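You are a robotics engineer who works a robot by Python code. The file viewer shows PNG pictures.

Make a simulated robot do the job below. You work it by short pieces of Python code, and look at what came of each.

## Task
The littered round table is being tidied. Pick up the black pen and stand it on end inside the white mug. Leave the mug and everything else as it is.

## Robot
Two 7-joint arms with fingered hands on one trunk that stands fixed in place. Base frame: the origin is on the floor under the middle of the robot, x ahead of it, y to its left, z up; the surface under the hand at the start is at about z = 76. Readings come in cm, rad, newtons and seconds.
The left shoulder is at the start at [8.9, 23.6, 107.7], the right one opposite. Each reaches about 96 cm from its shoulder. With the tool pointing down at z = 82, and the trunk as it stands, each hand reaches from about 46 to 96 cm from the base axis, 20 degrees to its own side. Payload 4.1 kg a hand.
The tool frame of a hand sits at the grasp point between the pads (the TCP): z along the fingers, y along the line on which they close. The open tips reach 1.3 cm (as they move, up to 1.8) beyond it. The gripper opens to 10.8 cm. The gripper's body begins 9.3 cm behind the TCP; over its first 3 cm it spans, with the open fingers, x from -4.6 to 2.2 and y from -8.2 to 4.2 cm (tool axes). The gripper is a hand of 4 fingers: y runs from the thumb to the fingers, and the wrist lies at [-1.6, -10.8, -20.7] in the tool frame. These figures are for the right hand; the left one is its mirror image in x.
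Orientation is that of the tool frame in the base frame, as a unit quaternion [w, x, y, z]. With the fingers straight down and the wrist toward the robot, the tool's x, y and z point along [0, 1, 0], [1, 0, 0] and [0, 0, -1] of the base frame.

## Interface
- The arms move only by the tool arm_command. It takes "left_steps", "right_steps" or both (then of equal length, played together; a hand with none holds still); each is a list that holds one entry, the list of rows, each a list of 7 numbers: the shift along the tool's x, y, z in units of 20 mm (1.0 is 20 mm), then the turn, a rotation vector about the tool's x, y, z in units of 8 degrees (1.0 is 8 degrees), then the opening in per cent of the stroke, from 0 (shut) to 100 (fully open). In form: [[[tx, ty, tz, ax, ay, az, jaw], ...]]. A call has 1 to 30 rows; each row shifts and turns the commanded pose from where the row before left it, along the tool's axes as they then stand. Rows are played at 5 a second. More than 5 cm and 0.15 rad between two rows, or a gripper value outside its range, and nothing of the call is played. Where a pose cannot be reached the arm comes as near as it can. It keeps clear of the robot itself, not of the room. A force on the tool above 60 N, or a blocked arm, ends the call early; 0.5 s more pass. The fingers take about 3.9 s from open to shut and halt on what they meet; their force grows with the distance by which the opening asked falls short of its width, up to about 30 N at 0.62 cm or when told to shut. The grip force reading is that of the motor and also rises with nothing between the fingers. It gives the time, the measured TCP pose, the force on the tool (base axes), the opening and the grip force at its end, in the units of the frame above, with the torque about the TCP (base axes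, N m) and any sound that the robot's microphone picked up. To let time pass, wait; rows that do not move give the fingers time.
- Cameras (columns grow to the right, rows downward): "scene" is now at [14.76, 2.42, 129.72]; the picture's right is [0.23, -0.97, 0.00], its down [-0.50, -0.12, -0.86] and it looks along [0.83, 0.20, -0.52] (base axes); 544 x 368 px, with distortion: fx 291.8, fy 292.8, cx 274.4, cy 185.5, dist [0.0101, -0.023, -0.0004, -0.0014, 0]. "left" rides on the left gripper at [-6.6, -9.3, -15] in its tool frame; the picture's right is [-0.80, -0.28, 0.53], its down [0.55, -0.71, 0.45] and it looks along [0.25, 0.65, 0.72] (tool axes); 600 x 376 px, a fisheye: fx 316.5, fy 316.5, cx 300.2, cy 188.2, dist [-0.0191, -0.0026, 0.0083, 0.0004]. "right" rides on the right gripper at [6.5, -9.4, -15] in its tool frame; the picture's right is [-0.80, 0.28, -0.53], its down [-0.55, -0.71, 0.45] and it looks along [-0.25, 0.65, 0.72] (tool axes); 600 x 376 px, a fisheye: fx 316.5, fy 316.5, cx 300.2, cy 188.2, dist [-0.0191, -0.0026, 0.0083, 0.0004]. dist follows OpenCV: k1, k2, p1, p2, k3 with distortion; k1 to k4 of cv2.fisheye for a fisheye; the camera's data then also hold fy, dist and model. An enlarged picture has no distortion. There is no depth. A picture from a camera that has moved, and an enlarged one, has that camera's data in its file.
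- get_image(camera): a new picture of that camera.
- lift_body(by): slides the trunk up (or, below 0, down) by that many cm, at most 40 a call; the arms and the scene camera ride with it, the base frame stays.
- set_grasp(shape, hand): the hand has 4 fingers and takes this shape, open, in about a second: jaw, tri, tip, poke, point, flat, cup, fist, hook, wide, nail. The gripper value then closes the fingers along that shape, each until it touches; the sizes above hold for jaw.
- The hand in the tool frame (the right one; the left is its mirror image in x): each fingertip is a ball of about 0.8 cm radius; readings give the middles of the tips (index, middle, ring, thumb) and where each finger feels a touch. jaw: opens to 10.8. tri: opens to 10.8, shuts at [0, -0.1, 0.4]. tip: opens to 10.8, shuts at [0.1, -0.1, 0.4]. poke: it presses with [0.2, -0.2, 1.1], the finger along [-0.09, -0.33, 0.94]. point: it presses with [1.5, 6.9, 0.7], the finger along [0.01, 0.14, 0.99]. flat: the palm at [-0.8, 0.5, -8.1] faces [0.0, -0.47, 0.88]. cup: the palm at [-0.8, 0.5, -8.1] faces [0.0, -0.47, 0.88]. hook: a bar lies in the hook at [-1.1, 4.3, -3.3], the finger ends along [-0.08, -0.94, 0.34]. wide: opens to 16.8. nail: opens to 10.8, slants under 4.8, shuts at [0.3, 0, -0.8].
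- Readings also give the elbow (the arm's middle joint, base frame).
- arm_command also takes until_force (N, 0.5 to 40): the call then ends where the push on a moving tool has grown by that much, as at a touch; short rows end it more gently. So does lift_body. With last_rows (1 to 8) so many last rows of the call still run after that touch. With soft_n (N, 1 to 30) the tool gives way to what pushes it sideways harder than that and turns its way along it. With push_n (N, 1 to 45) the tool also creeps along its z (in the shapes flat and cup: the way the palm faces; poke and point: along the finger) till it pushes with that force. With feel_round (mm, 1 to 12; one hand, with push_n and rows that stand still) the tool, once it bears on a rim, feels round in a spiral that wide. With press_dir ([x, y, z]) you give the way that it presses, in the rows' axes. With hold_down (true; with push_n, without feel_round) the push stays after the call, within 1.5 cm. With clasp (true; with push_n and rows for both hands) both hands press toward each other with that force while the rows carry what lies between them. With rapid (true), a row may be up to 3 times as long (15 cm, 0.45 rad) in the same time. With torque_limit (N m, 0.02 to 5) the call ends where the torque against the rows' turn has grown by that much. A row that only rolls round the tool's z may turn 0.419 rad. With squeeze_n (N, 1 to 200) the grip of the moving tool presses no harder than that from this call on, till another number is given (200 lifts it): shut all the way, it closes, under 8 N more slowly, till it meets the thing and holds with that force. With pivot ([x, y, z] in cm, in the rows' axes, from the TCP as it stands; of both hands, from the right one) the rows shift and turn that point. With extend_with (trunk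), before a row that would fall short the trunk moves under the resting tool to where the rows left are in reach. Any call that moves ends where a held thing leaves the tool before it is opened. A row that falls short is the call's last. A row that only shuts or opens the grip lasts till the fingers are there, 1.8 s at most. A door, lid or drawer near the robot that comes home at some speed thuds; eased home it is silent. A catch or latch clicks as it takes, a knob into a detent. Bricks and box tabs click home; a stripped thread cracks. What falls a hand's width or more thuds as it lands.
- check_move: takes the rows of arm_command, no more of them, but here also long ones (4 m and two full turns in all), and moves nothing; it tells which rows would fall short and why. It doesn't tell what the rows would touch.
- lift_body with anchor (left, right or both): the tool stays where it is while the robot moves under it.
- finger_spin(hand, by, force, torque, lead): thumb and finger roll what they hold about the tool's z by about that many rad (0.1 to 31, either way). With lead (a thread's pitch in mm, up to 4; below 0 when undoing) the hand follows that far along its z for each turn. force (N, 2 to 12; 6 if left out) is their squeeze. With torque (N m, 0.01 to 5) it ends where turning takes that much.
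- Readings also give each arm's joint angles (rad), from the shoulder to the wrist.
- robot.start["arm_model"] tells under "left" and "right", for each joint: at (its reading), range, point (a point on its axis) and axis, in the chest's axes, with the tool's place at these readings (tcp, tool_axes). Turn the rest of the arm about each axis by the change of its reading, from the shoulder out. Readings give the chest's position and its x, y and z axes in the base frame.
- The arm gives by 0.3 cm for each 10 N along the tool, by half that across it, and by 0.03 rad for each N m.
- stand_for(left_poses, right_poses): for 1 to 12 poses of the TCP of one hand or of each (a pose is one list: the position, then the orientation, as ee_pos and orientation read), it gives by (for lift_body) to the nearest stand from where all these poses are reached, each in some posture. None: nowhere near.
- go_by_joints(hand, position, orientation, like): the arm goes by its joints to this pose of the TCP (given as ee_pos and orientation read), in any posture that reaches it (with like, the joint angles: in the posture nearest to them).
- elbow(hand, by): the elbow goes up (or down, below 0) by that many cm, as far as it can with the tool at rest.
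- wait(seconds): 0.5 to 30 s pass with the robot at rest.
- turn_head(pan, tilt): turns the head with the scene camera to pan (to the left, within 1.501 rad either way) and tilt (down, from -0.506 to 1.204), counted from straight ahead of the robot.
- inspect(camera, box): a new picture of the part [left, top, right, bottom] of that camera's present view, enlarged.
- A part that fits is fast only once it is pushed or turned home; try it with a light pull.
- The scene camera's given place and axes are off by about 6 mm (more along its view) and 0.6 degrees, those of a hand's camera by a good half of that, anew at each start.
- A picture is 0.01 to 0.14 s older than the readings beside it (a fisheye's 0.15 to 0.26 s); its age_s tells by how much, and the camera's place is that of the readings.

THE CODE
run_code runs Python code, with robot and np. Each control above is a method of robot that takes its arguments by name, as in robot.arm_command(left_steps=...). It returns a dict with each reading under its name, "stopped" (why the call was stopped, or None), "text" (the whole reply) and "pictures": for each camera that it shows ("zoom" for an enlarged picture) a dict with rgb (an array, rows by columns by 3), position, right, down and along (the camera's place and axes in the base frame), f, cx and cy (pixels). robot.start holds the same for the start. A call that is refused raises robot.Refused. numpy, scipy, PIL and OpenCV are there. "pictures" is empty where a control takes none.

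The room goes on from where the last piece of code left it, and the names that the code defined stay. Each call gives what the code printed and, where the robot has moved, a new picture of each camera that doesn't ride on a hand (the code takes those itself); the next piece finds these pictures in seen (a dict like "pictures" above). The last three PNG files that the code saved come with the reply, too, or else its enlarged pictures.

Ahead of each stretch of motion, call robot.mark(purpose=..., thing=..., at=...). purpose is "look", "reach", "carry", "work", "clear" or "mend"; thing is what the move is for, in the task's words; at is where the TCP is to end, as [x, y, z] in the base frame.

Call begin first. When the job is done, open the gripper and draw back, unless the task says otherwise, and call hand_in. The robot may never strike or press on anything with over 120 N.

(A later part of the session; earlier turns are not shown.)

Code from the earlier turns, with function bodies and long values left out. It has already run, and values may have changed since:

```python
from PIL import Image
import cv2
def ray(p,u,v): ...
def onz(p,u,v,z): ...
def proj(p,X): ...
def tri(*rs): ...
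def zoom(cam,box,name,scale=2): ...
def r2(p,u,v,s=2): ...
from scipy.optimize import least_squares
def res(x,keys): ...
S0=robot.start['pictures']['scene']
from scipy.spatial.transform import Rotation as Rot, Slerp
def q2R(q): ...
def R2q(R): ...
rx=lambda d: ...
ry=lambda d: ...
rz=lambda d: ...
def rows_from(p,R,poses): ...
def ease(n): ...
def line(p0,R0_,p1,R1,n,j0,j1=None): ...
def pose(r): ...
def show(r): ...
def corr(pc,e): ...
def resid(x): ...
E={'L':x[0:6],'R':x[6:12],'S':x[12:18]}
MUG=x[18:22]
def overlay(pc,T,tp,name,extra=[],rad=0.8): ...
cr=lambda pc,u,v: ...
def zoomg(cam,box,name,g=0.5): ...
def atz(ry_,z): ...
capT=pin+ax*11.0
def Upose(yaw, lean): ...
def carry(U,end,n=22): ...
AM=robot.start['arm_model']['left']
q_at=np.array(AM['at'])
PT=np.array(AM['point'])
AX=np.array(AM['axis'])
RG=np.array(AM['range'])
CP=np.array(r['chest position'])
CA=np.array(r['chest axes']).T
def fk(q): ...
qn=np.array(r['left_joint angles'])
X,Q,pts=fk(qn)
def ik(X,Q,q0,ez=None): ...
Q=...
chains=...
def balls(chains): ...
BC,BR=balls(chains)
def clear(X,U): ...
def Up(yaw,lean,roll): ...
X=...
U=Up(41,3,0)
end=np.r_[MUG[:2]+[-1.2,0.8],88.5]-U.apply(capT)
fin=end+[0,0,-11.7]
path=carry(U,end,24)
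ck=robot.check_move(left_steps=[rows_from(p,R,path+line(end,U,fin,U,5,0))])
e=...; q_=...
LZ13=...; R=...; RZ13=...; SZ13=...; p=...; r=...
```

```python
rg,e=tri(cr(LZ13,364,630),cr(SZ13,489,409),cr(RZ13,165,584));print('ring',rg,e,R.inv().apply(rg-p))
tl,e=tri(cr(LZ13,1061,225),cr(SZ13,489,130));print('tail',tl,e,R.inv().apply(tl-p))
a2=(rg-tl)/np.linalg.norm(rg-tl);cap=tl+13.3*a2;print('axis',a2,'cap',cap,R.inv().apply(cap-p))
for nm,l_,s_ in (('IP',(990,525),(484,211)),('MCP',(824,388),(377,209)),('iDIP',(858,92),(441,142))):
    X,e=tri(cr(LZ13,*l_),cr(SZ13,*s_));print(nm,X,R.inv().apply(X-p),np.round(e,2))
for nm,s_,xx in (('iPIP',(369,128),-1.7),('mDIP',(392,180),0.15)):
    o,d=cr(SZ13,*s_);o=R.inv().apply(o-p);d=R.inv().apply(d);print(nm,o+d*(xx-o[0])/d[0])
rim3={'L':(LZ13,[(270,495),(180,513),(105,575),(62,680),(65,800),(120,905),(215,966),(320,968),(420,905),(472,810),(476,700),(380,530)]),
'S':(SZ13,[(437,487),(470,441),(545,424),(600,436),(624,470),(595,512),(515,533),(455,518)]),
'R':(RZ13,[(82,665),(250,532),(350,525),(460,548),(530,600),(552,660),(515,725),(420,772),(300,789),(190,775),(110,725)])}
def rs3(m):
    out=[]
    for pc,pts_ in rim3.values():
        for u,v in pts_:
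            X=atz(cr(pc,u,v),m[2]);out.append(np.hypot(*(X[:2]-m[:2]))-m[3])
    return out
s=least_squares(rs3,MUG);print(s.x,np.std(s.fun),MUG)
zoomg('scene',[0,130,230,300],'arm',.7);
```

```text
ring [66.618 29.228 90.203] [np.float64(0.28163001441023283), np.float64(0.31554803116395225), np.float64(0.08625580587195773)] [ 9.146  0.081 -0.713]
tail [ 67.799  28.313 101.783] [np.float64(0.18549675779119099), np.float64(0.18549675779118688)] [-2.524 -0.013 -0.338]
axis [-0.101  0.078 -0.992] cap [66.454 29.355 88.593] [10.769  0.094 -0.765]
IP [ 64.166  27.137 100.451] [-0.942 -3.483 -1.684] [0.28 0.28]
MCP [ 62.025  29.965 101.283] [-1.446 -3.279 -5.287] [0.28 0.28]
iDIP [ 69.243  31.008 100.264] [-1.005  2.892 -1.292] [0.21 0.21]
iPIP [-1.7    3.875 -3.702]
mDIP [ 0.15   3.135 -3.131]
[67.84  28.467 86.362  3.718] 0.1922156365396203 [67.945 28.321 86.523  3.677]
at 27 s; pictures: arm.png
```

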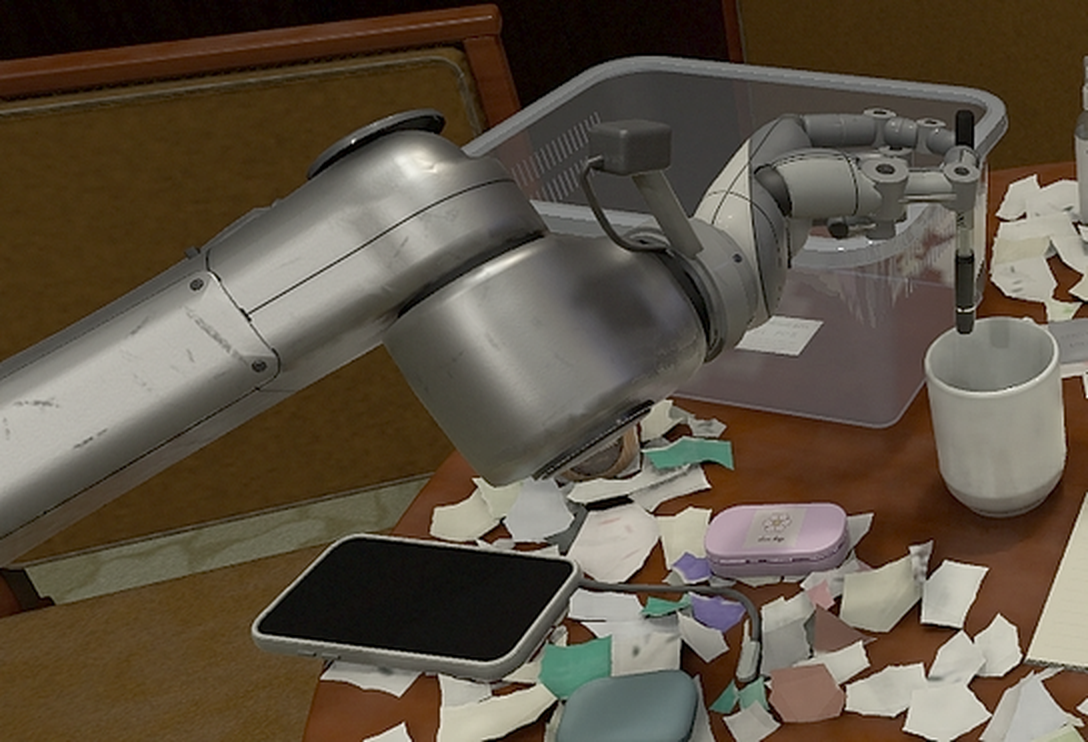

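```python
AZ=zoomg('scene',[0,130,230,300],'arm',.7)
MUG=np.array([67.9,28.4,86.45,3.7])
qn=np.array(r['left_joint angles'])
def j6(q):
    Rm=np.eye(3)
    for i in range(5): Rm=Rm@Rot.from_rotvec(AX[i]*(q[i]-q_at[i])).as_matrix()
    return fk(q)[2][5],Rm@AX[5]
c6,a6=j6(qn);X,e=tri((c6,a6),cr(AZ,594,440));t6=(X-c6)@a6;print(c6,a6,X,e,t6)
o,d=cr(AZ,440,425);n=np.cross(d,a6);rad6=abs((c6-o)@n/np.linalg.norm(n));print('rad',rad6)
def low(q):
    c,a=j6(q);return (c+a*t6)[2]-rad6*np.sqrt(1-a[2]**2),c+a*t6
print('now',low(qn))
print('case',atz(ray(corr(S0,E['S']),138,294),78.5),'tin',atz(ray(corr(S0,E['S']),172,252),78),'phone',atz(ray(corr(S0,E['S']),124,262),77.2))
chains=[([(-0.22,-1.02,-0.9),(0.2,-3.6,-1.8),(-0.1,-3.6,-5.4),(0,-4,-10)],[.8,1.1,1.4,2]),
([(-0.28,1.0,-0.75),(-0.3,2.9,-1.4),(-0.8,3.9,-3.7),(-1,3.3,-9)],[.8,.9,1,1.1]),
([(0.96,-0.23,-6.2),(1,0.6,-4.3),(1,3.1,-3.2),(1,3.3,-9)],[.8,.95,1,1.1]),
([(2.66,-0.5,-6.9),(2.7,0.4,-5.1),(2.9,2.8,-4.1),(3.3,3.2,-9)],[.8,.95,1,1.4])]
BC,BR=balls(chains);capT=R.inv().apply(cap-p)
overlay(SZ13,(p,R),[np.array(c_) for ch in chains for c_ in ch[0]],'o3',rad=.9)
h=R.apply([0,1,0])
for da in (0,2,4):
    U=Rot.from_rotvec(-h*np.radians(da))*R
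    for off in ([-1.45,.95],[-1.1,1.2],[-1.0,0.8]):
        print(da,U.apply([0,0,1])[2].round(2),off,[(z,np.round(clear(np.r_[MUG[:2]+off,z]-U.apply(capT),U),2).tolist()) for z in (78.5,77.5,77,76.6)])
    q_=qn
    for i in range(3): q_,e=ik(np.r_[MUG[:2]+off,76.8]-U.apply(capT),U,q_)
    print(q_,low(q_))
```

```text
[ 45.591  36.535 100.235] [0.203 0.632 0.748] [45.02  34.499 97.902] [np.float64(0.08458932457125802), np.float64(0.0845877404653597)] -3.1477770429053433
rad 3.6254895605600983
now (np.float64(95.47369274297886), array([44.952, 34.544, 97.882]))
case [46.494 39.205 78.5  ] tin [59.666 39.081 78.   ] phone [54.586 49.107 77.2  ]
0 -0.09 [-1.45, 0.95] [(78.5, [0.05, 1.31]), (77.5, [-0.0, 1.31]), (77, [-0.43, 1.31]), (76.6, [-0.72, 1.31])]
0 -0.09 [-1.1, 1.2] [(78.5, [0.2, 0.89]), (77.5, [0.1, 0.89]), (77, [-0.32, 0.89]), (76.6, [-0.59, 0.89])]
0 -0.09 [-1.0, 0.8] [(78.5, [-0.19, 1.12]), (77.5, [-0.28, 1.12]), (77, [-0.52, 1.12]), (76.6, [-0.88, 1.12])]
[ 0.257  0.982 -0.241  1.919 -2.862  0.432 -0.848] (np.float64(83.33545651798664), array([45.838, 34.454, 85.989]))
2 -0.06 [-1.45, 0.95] [(78.5, [0.28, 1.29]), (77.5, [0.09, 1.29]), (77, [-0.28, 1.29]), (76.6, [-0.47, 1.29])]
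2 -0.06 [-1.1, 1.2] [(78.5, [0.42, 0.86]), (77.5, [0.2, 0.86]), (77, [-0.15, 0.86]), (76.6, [-0.33, 0.86])]
2 -0.06 [-1.0, 0.8] [(78.5, [0.02, 1.07]), (77.5, [-0.02, 1.07]), (77, [-0.45, 1.07]), (76.6, [-0.72, 1.07])]
[ 0.228  0.952 -0.207  1.912 -2.862  0.397 -0.865] (np.float64(82.66370596546507), array([45.623, 34.629, 85.403]))
4 -0.02 [-1.45, 0.95] [(78.5, [0.52, 1.24]), (77.5, [0.22, 1.24]), (77, [-0.07, 1.24]), (76.6, [-0.18, 1.24])]
4 -0.02 [-1.1, 1.2] [(78.5, [0.66, 0.82]), (77.5, [0.34, 0.82]), (77, [0.07, 0.82]), (76.6, [-0.16, 0.82])]
4 -0.02 [-1.0, 0.8] [(78.5, [0.25, 1.05]), (77.5, [0.06, 1.05]), (77, [-0.29, 1.05]), (76.6, [-0.45, 1.05])]
[ 0.202  0.923 -0.178  1.905 -2.862  0.361 -0.879] (np.float64(81.98511346290921), array([45.423, 34.796, 84.803]))
at 27 s; pictures: arm.png, o3.png
```

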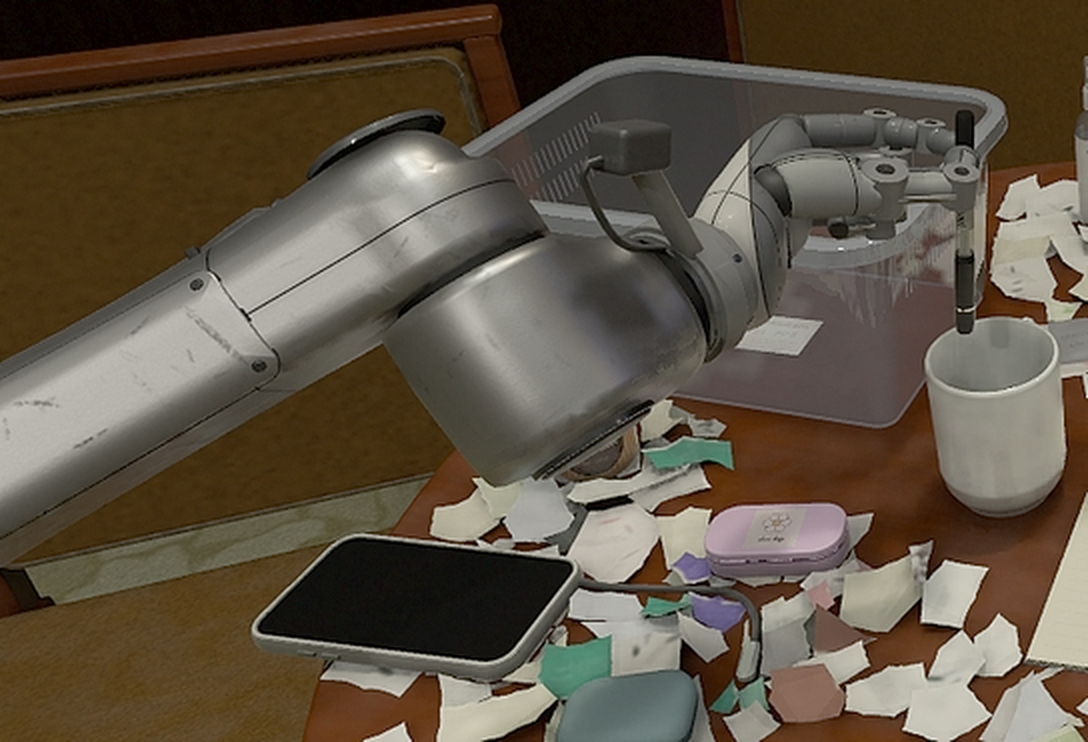

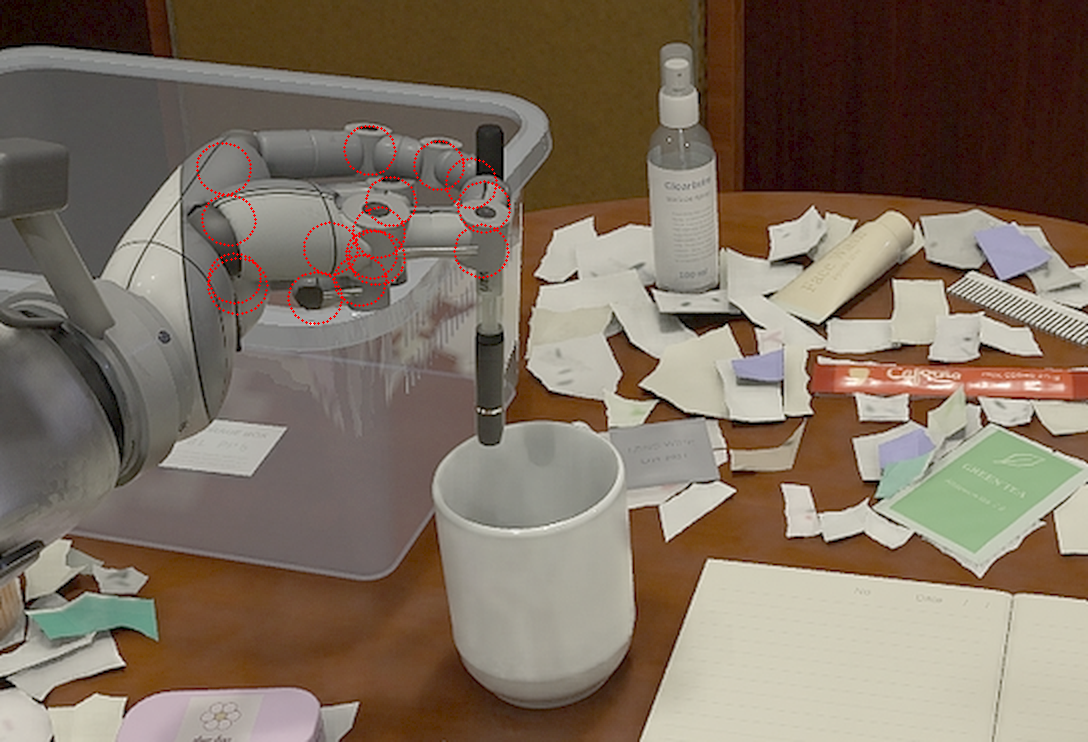

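```python
U=rz(1.5)*Rot.from_rotvec(-h*np.radians(6))*R
off=np.array([-1.5,0.9])
mid=np.r_[MUG[:2]+off,79.9]-U.apply(capT);fin=mid+[0,0,-3]
print(mid,U.apply(capT-np.array([-2.52,0,-0.34])),[clear(mid+[0,0,-k],U) for k in (0,1,2,2.5,3)])
# rows start from the commanded pose
pc_,Rc_=end,Up(41,3,0)
rows=rows_from(p,R,line(p,R,mid,U,10,0))
ck=robot.check_move(left_steps=[rows+rows_from(mid,U,[(fin,U,0)])]);print(ck['text'])
if 'every row is in reach' in ck['text']:
    robot.mark(purpose='carry',thing='black pen',at=[float(v) for v in fin])
    r=robot.arm_command(left_steps=[rows]);show(r)
    p,R=pose(r)
    LZ14=zoomg('left',[140,150,400,376],'LZ14',.7)
    SZ14=zoomg('scene',[160,160,270,255],'SZ14',.7)
    RZ14=zoomg('right',[0,90,90,230],'RZ14',.7)
    print(low(np.array(r['left_joint angles'])),p+R.apply(capT))
```

```text
[67.032 29.003 90.674] [ -0.446  -0.031 -13.289] [(np.float64(1.1993927116420862), np.float64(1.365926819065658)), (np.float64(0.7999776243721908), np.float64(1.365926819065658)), (np.float64(0.6533750992945244), np.float64(1.365926819065658)), (np.float64(0.3459652721287949), np.float64(1.365926819065658)), (np.float64(0.15356399072774152), np.float64(1.365926819065658))]
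every row is in reach
left fingertips at the last pose, as now bent (base frame): [[67.2, 30.2, 87.9], [62.5, 33.4, 86.6], [61.8, 33.7, 84.9], [65.6, 29.0, 87.8]]
stopped None
time: 29.2
left_ee_pos: [66.95, 28.87, 90.65]
left_orientation: [0.645, 0.272, 0.65, -0.296]
left_wrist_force: [-0.2, 0.5, 0.4]
left_moment: [-0.04, -0.01, 0.01]
left_finger_gap: 0.3
left_finger_force: 4.9
left_shape: nail
left_fingertips: [[-0.27, 0.93, -0.68], [0.96, -0.23, -6.23], [2.66, -0.51, -6.9], [-0.22, -1.02, -0.9]]
left_touch: [[-0.27, 0.58, -0.6], -, -, [-0.22, -0.42, -0.53]]
left_joint angles: [0.15, 0.791, -0.005, 1.951, -2.651, 0.435, -1.192]
left_elbow: [15.4, 50.9, 81.12]
left joints allow a turn about the tool's z of: [2.618, -6.283]
chest position: [0.44, 0.11, 106.92]
(np.float64(85.04422065543997), array([44.059, 33.753, 88.445])) [66.285 29.192 79.879]
at 29 s; pictures: scene, LZ14.png, SZ14.png, RZ14.png
```

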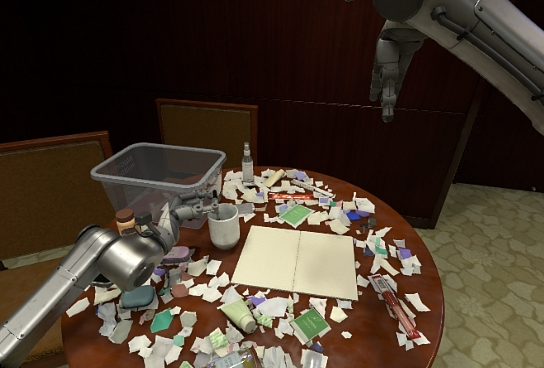

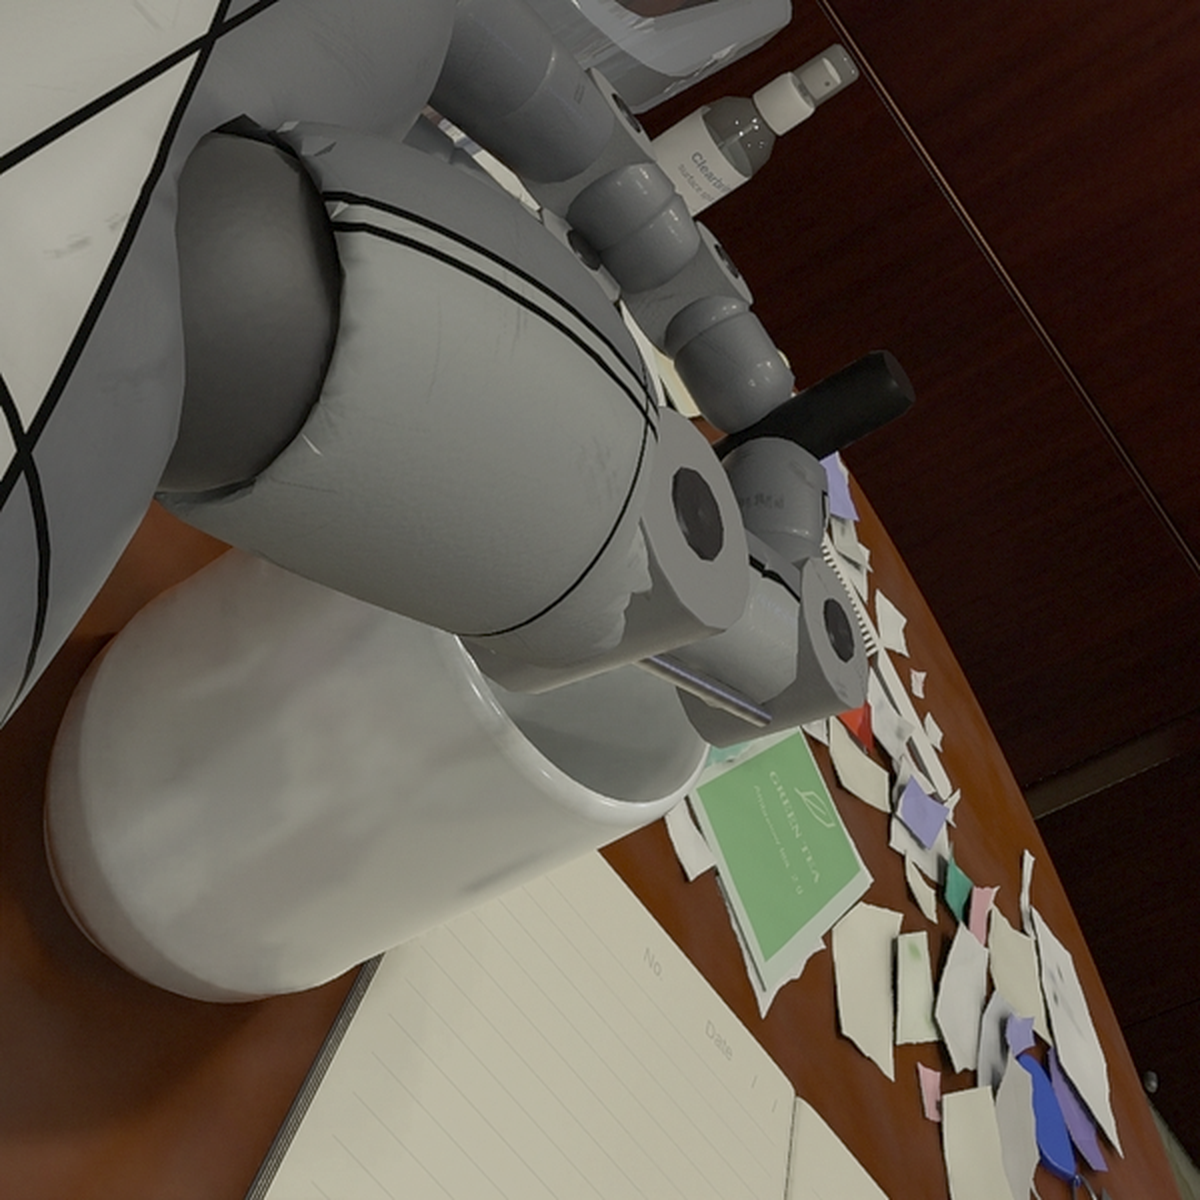

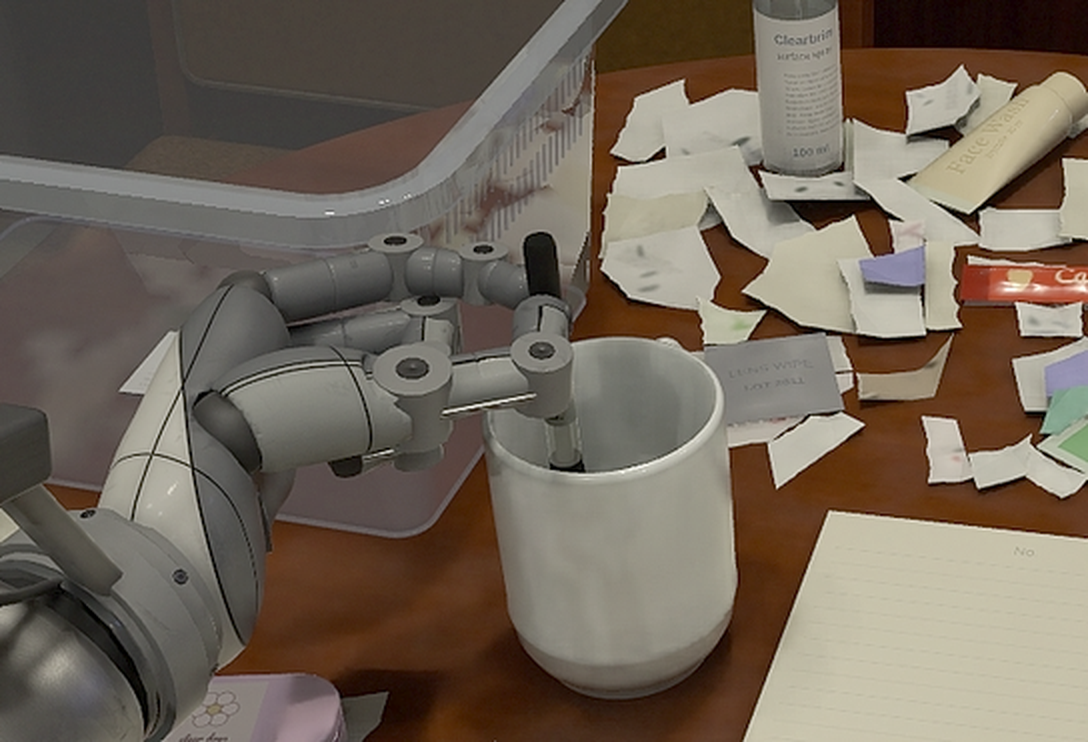

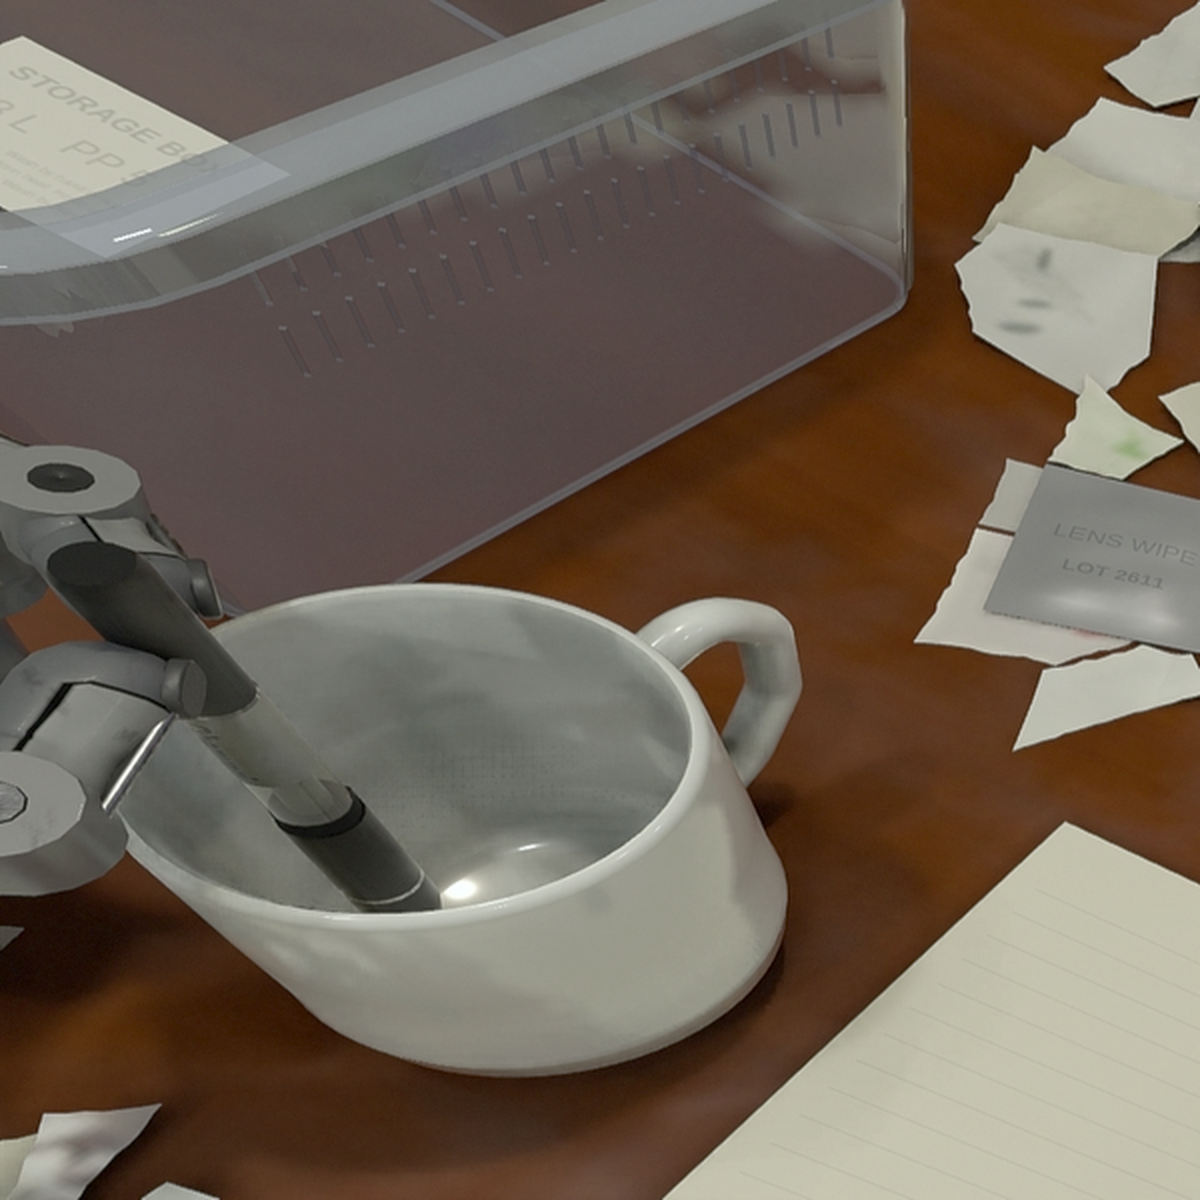

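```python
qn=np.array(r['left_joint angles'])
def ik5(X,Q,q0,j5):
    def f(q):
        x,qq,pt=fk(q);return [*(x-X),*(30*(Q.inv()*qq).as_rotvec()),30*(q[4]-j5)]
    return least_squares(f,q0).x
def edge(q):
    pt=fk(q)[2];a_,b_=pt[4],pt[5]
    for t in np.linspace(0,1,101):
        X=a_+(b_-a_)*t
        if np.hypot(X[0]-70,X[1]-19.7)<45.3:return X
p_fk=fk(qn)[0]
print('now',fk(qn)[2][3:6],edge(qn))
for dz in (2.4,3.0):
  for tiltf in (0,1.5):
    U2=Rot.from_rotvec(R.apply([0,1,0])*np.radians(tiltf))*R
    q_=ik5(p_fk-[0,0,dz],U2,qn,qn[4]);print(dz,tiltf,fk(q_)[2][3],edge(q_),low(q_),clear(p-[0,0,dz],U2))
AZ2=zoomg('scene',[0,200,230,368],'arm',.7)
a_,b_=fk(qn)[2][4:6]
im=np.array(Image.open('arm.png'));qq=corr(AZ2,E['S'])
for t in np.linspace(0,1,11):
    X=a_+(b_-a_)*t;d=X-qq['position'];n=np.cross(d,b_-a_);n/=np.linalg.norm(n)
    for k,col in ((0,(0,255,0)),(3.5,(255,0,0)),(-3.5,(255,0,0))):cv2.circle(im,tuple(int(v) for v in proj(qq,X+k*n)*2),3,col,-1)
Image.fromarray(im).save('arm.png')
```

```text
now [[15.465 50.805 80.932]
 [26.195 49.569 83.131]
 [44.599 36.656 89.535]] [32.636 45.049 85.372]
2.4 0 [14.736 50.025 79.943] [32.245 44.698 83.518] (np.float64(82.77990711122779), array([44.039, 33.695, 86.228])) (np.float64(0.31078865191787797), np.float64(1.531003549346952))
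2.4 1.5 [14.927 50.502 80.465] [32.536 44.805 84.156] (np.float64(83.28384550171019), array([44.007, 33.761, 86.708])) (np.float64(0.3830728608061733), np.float64(1.5275759825267965))
3.0 0 [14.565 49.841 79.721] [32.343 44.495 83.113] (np.float64(82.19736741124231), array([44.038, 33.686, 85.656])) (np.float64(0.059321777186365665), np.float64(1.531003549346952))
3.0 1.5 [14.751 50.301 80.217] [32.442 44.719 83.681] (np.float64(82.7020317667448), array([44.006, 33.751, 86.138])) (np.float64(0.10527103652613934), np.float64(1.5275759825267965))
at 29 s; pictures: arm.png
```

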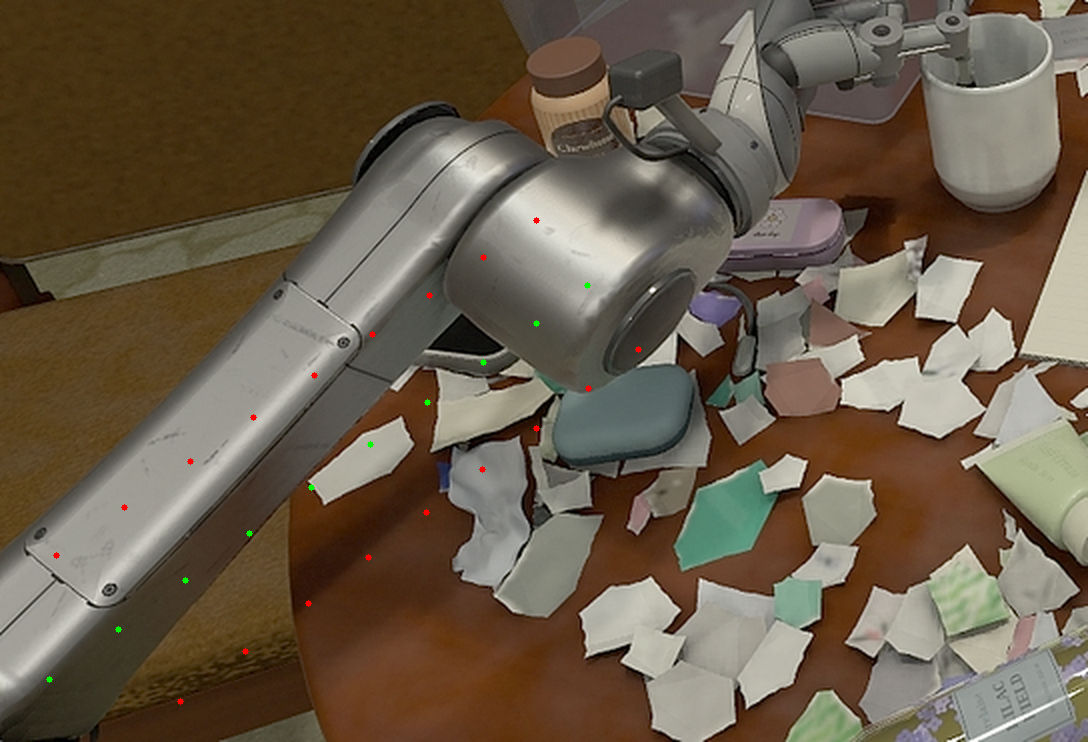

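```python
rows=rows_from(p,R,[(p-[0,0,k],R,0) for k in (0.5,1.0,1.5,1.9,2.25,2.5,2.7,2.85,3.0)])
r=robot.arm_command(left_steps=[rows],until_force=1.5);show(r)
p,R=pose(r)
LZ15=zoomg('left',[140,150,400,376],'LZ15',.7)
SZ15=zoomg('scene',[160,160,270,255],'SZ15',.7)
RZ15=zoomg('right',[0,130,70,230],'RZ15',.7)
print(low(np.array(r['left_joint angles'])),p+R.apply(capT))
```

```text
stopped None
time: 31.5
left_ee_pos: [66.95, 28.98, 87.66]
left_orientation: [0.645, 0.272, 0.65, -0.296]
left_wrist_force: [-0.5, 0.4, 1.1]
left_moment: [-0.03, 0.0, -0.05]
left_finger_gap: 0.37
left_finger_force: 5.0
left_shape: nail
left_fingertips: [[-0.27, 0.93, -0.68], [0.96, -0.23, -6.23], [2.66, -0.51, -6.9], [-0.22, -1.02, -0.9]]
left_touch: [[-0.38, 0.48, -0.52], -, -, [-0.21, -0.38, -0.52]]
left_joint angles: [0.11, 0.686, 0.021, 1.876, -2.519, 0.363, -1.442]
left_elbow: [14.32, 48.02, 78.12]
left joints allow a turn about the tool's z of: [2.443, -6.283]
chest position: [0.44, 0.1, 106.98]
(np.float64(82.46357112868395), array([44.007, 33.629, 86.069])) [66.285 29.302 76.889]
at 32 s; pictures: scene, LZ15.png, SZ15.png, RZ15.png
```

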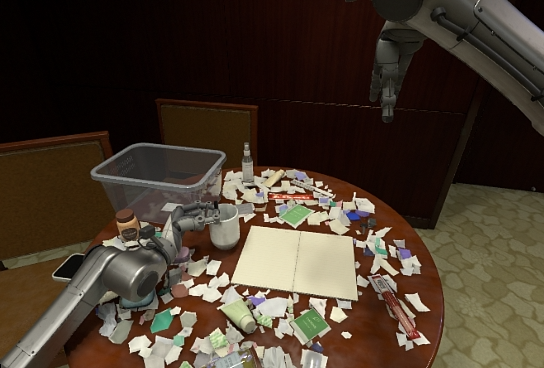

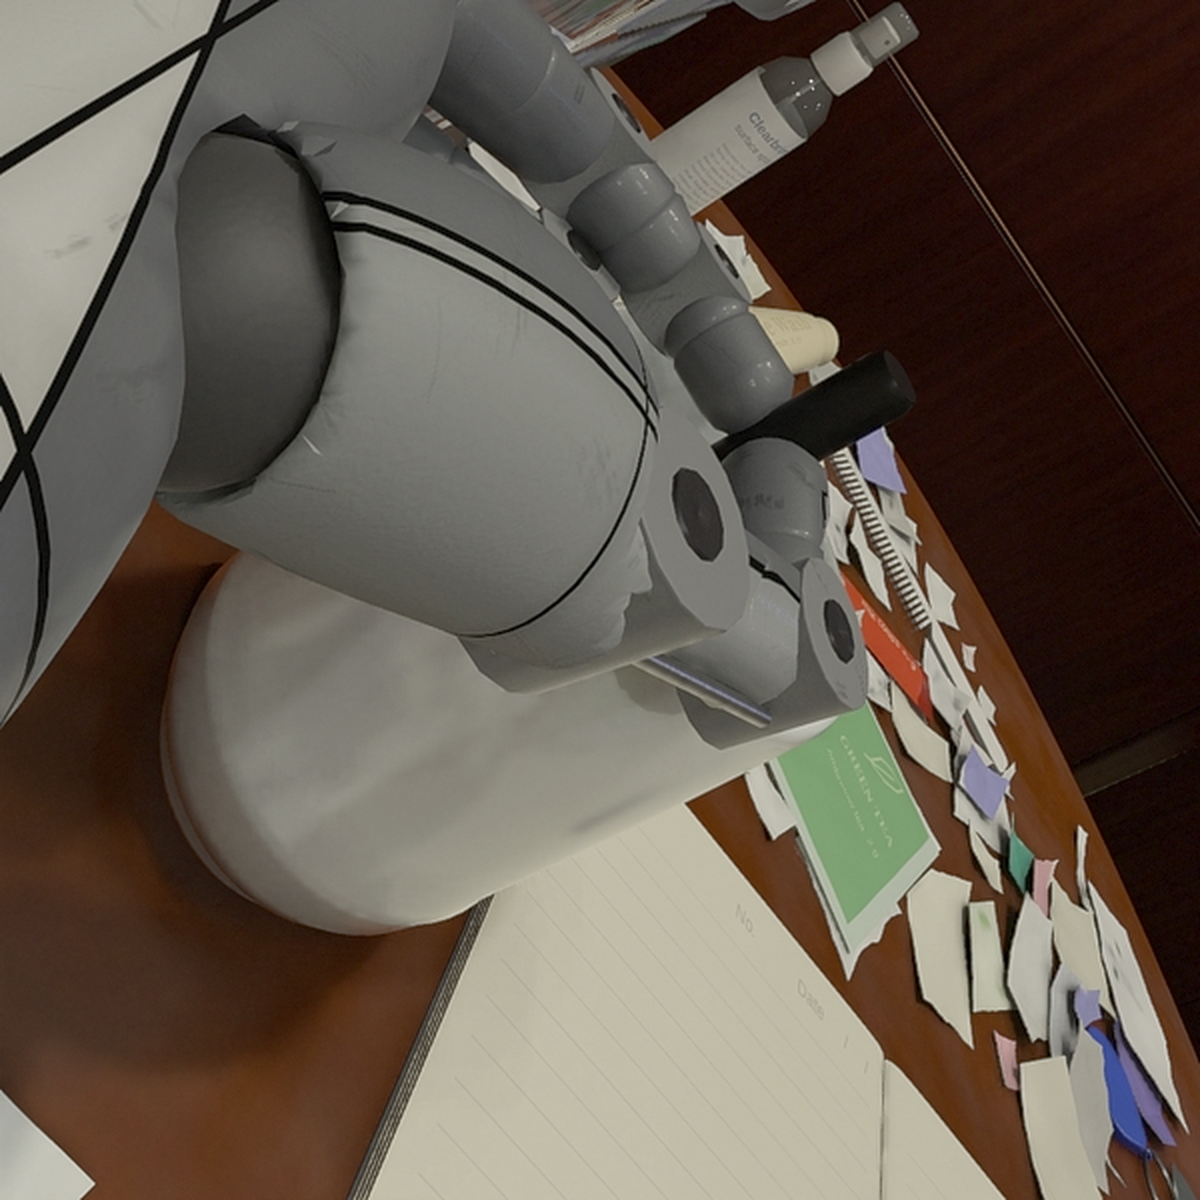

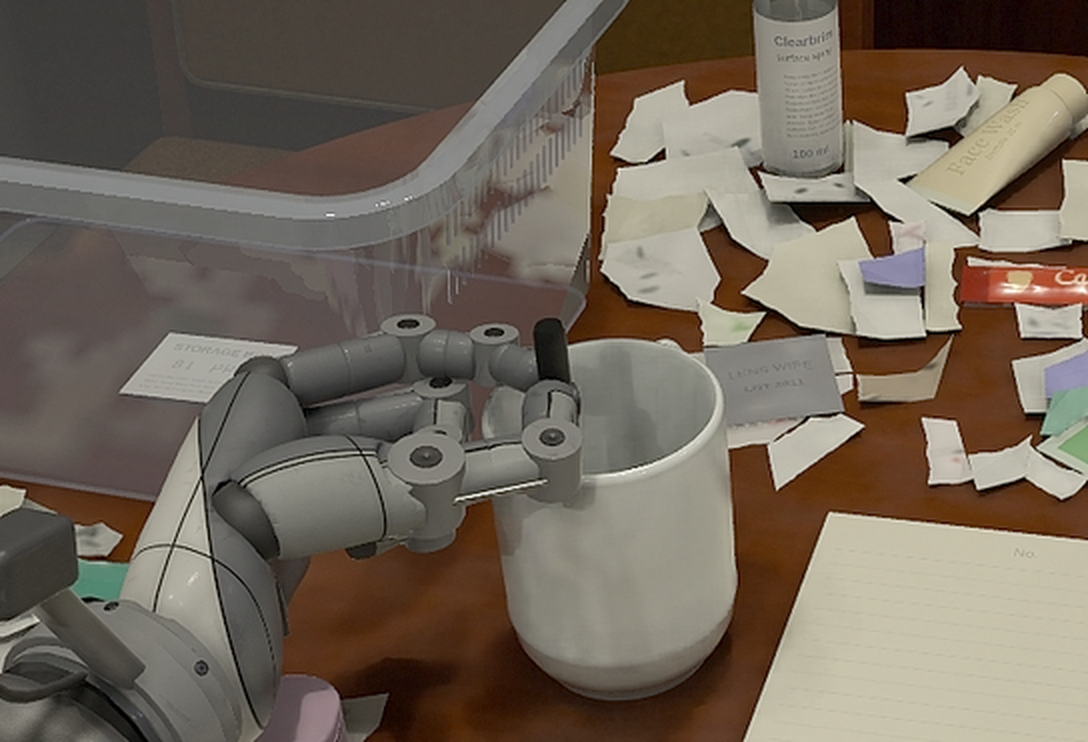

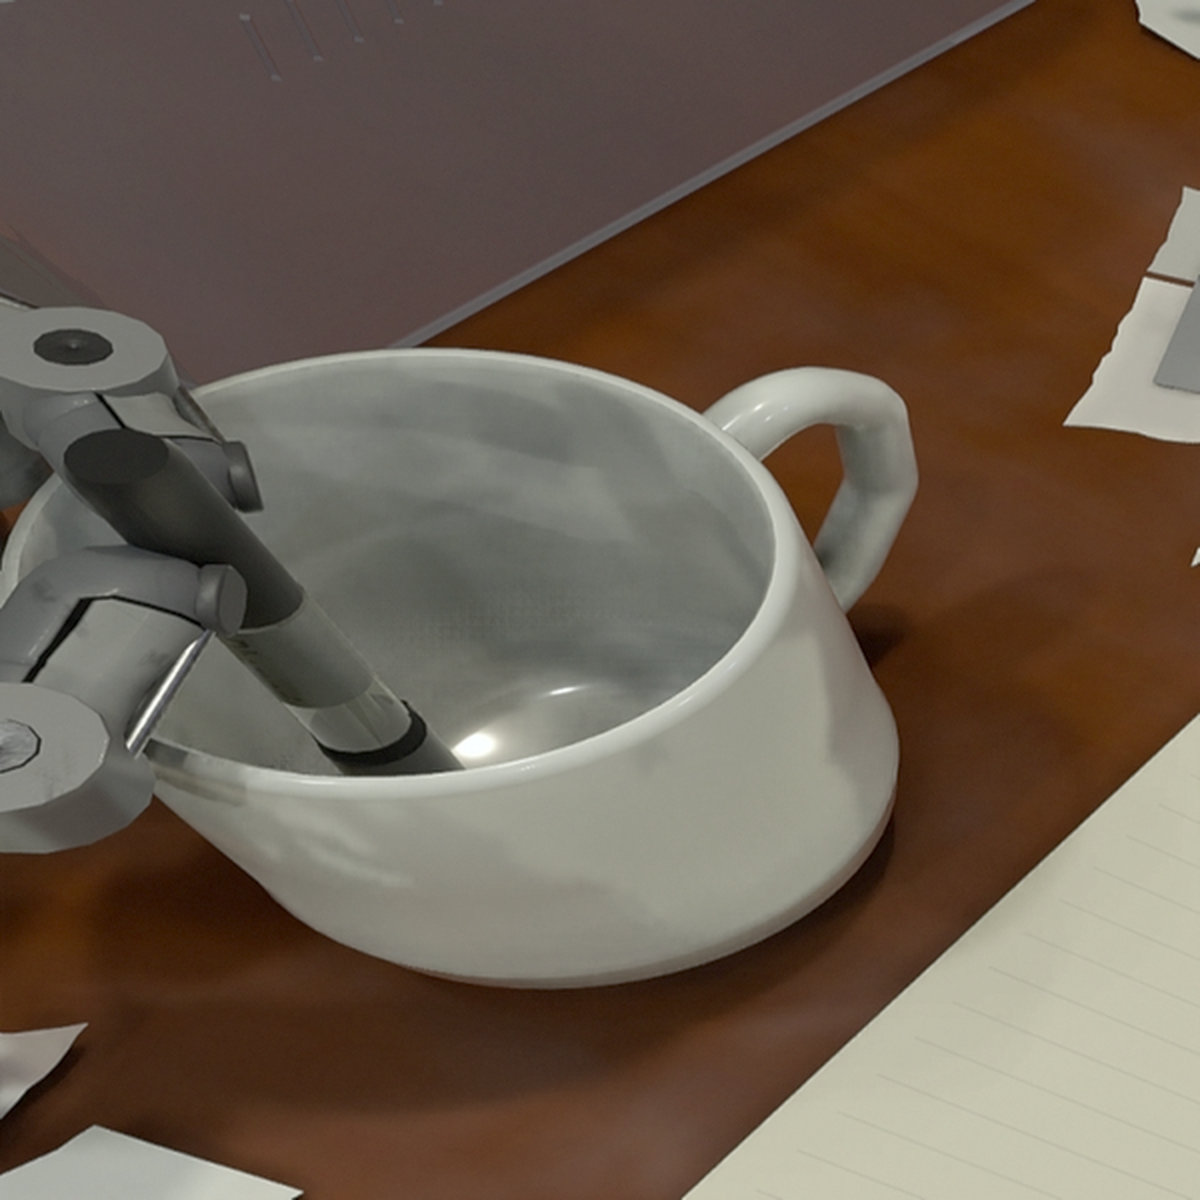

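```python
robot.mark(purpose='clear',thing='black pen',at=[60,33,106])
r=robot.arm_command(left_steps=[[[0,0,0,0,0,0,15]]*2]);show(r)
p,R=pose(r)
SZ16=zoomg('scene',[160,160,270,255],'SZ16',.7)
RZ16=zoomg('right',[0,130,70,230],'RZ16',.7)
```

```text
stopped None
time: 33.2
left_ee_pos: [66.94, 29.0, 87.63]
left_orientation: [0.645, 0.272, 0.65, -0.296]
left_wrist_force: [-0.4, 0.3, 0.1]
left_mean force: [0.0, -0.05, 0.28]
left_moment: [-0.02, -0.01, 0.0]
left_finger_gap: 1.58
left_finger_force: 0.2
left_shape: nail
left_fingertips: [[-0.25, 1.71, -0.74], [0.86, -0.45, -5.21], [2.7, -0.81, -6.0], [-0.11, -1.57, -0.88]]
left_joint angles: [0.11, 0.686, 0.021, 1.876, -2.519, 0.363, -1.44]
left_elbow: [14.35, 48.11, 77.93]
left joints allow a turn about the tool's z of: [2.443, -6.283]
chest position: [0.44, 0.1, 106.98]
at 33 s; pictures: scene, SZ16.png, RZ16.png
```

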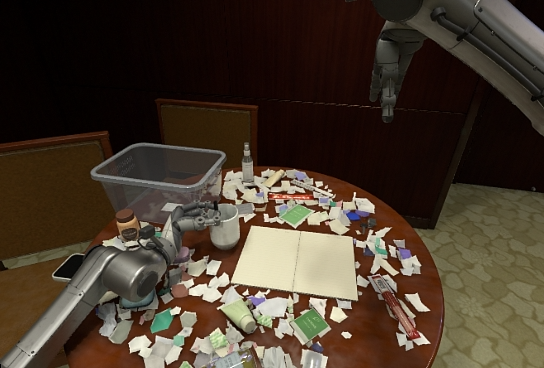

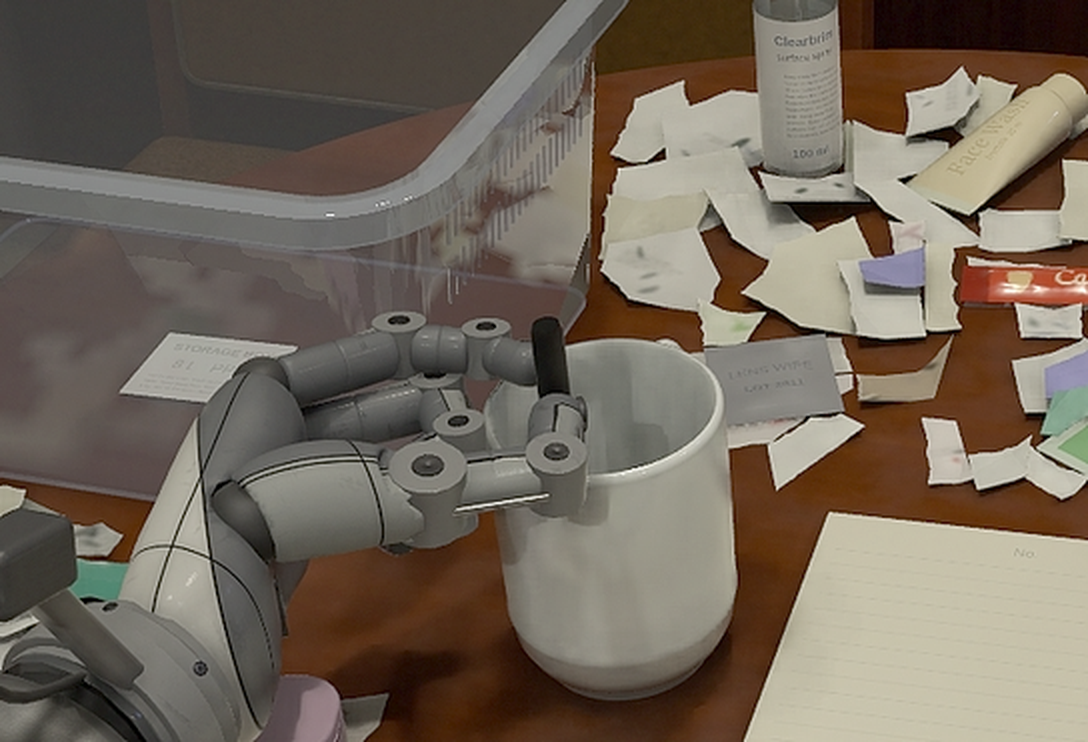

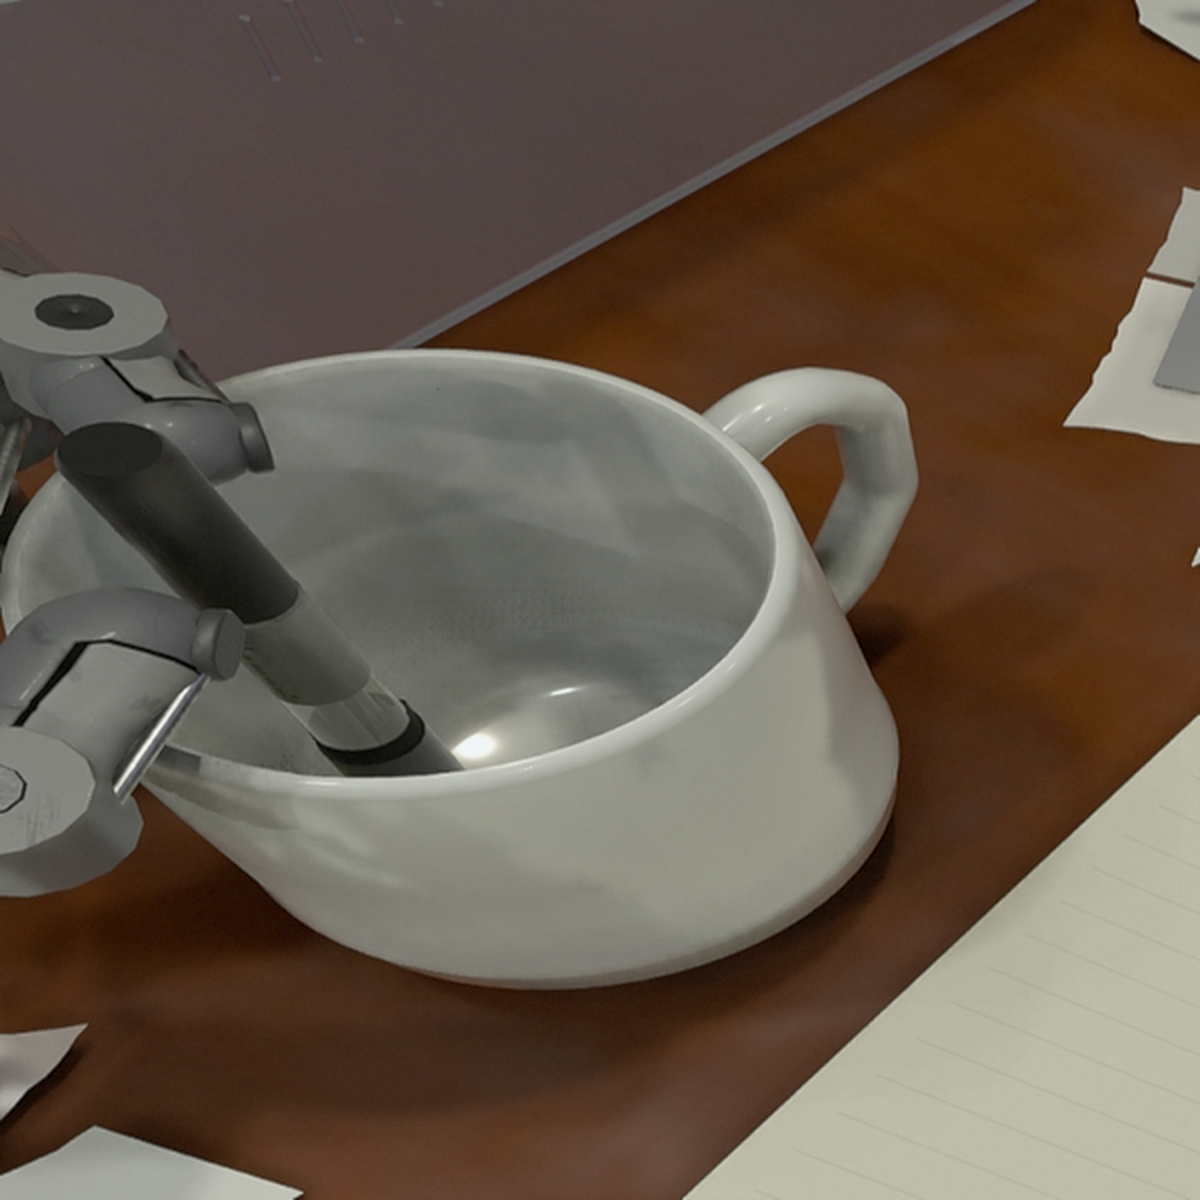

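```python
bk=-R.apply([0,0,1])
B=np.array([p,p+bk*1.8+[0,0,6],p+bk*3+[-2,0,14],[56,33,106]])
U3=Rot.from_rotvec(R.apply([0,1,0])*np.radians(15))*R
sl=Slerp([0,1],Rot.concatenate([R,U3]));path=[];n=20
for i,s_ in enumerate(ease(n)):
    X=(1-s_)**3*B[0]+3*s_*(1-s_)**2*B[1]+3*s_**2*(1-s_)*B[2]+s_**3*B[3]
    path.append((X,sl(min(1,s_**1.5)),15 if X[2]<93.5 else 100))
rows=rows_from(p,R,path)
ck=robot.check_move(left_steps=[rows]);print(ck['text'])
if 'every row is in reach' in ck['text']:
    robot.mark(purpose='clear',thing='black pen',at=[56,33,106])
    r=robot.arm_command(left_steps=[rows]);show(r)
    SZ17=zoomg('scene',[184,185,264,255],'SZ17',.8)
    RZ17=zoomg('right',[0,130,70,230],'RZ17',.7)
    S1=robot.get_image(camera='scene')['pictures']['scene']
    Image.fromarray(np.vstack([S0['rgb'][130:,40:460],S1['rgb'][130:,40:460]])).resize((1050,1190),Image.LANCZOS).save('cmp.png')
```

```text
every row is in reach
left fingertips at the last pose, as now bent (base frame): [[56.8, 34.6, 106.3], [52.1, 36.6, 106.4], [51.0, 37.2, 104.9], [54.2, 32.6, 106.3]]
stopped None
time: 37.5
left_ee_pos: [55.96, 33.02, 106.07]
left_orientation: [0.555, 0.306, 0.729, -0.258]
left_wrist_force: [-0.6, 0.2, -0.4]
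left_moment: [-0.01, -0.01, -0.01]
left_finger_gap: 10.47
left_finger_force: 0.0
left_shape: nail
left_fingertips: [[-0.04, 6.19, 0.3], [0.87, -0.34, -5.12], [2.7, -0.81, -6.0], [0.71, -6.07, 0.2]]
left_joint angles: [0.115, 1.105, 0.429, 2.262, -2.159, 1.014, -1.288]
left_elbow: [12.91, 58.77, 91.54]
left joints allow a turn about the tool's z of: [2.618, -6.283]
chest position: [0.39, 0.2, 107.09]
at 38 s; pictures: scene, SZ17.png, RZ17.png, cmp.png
```

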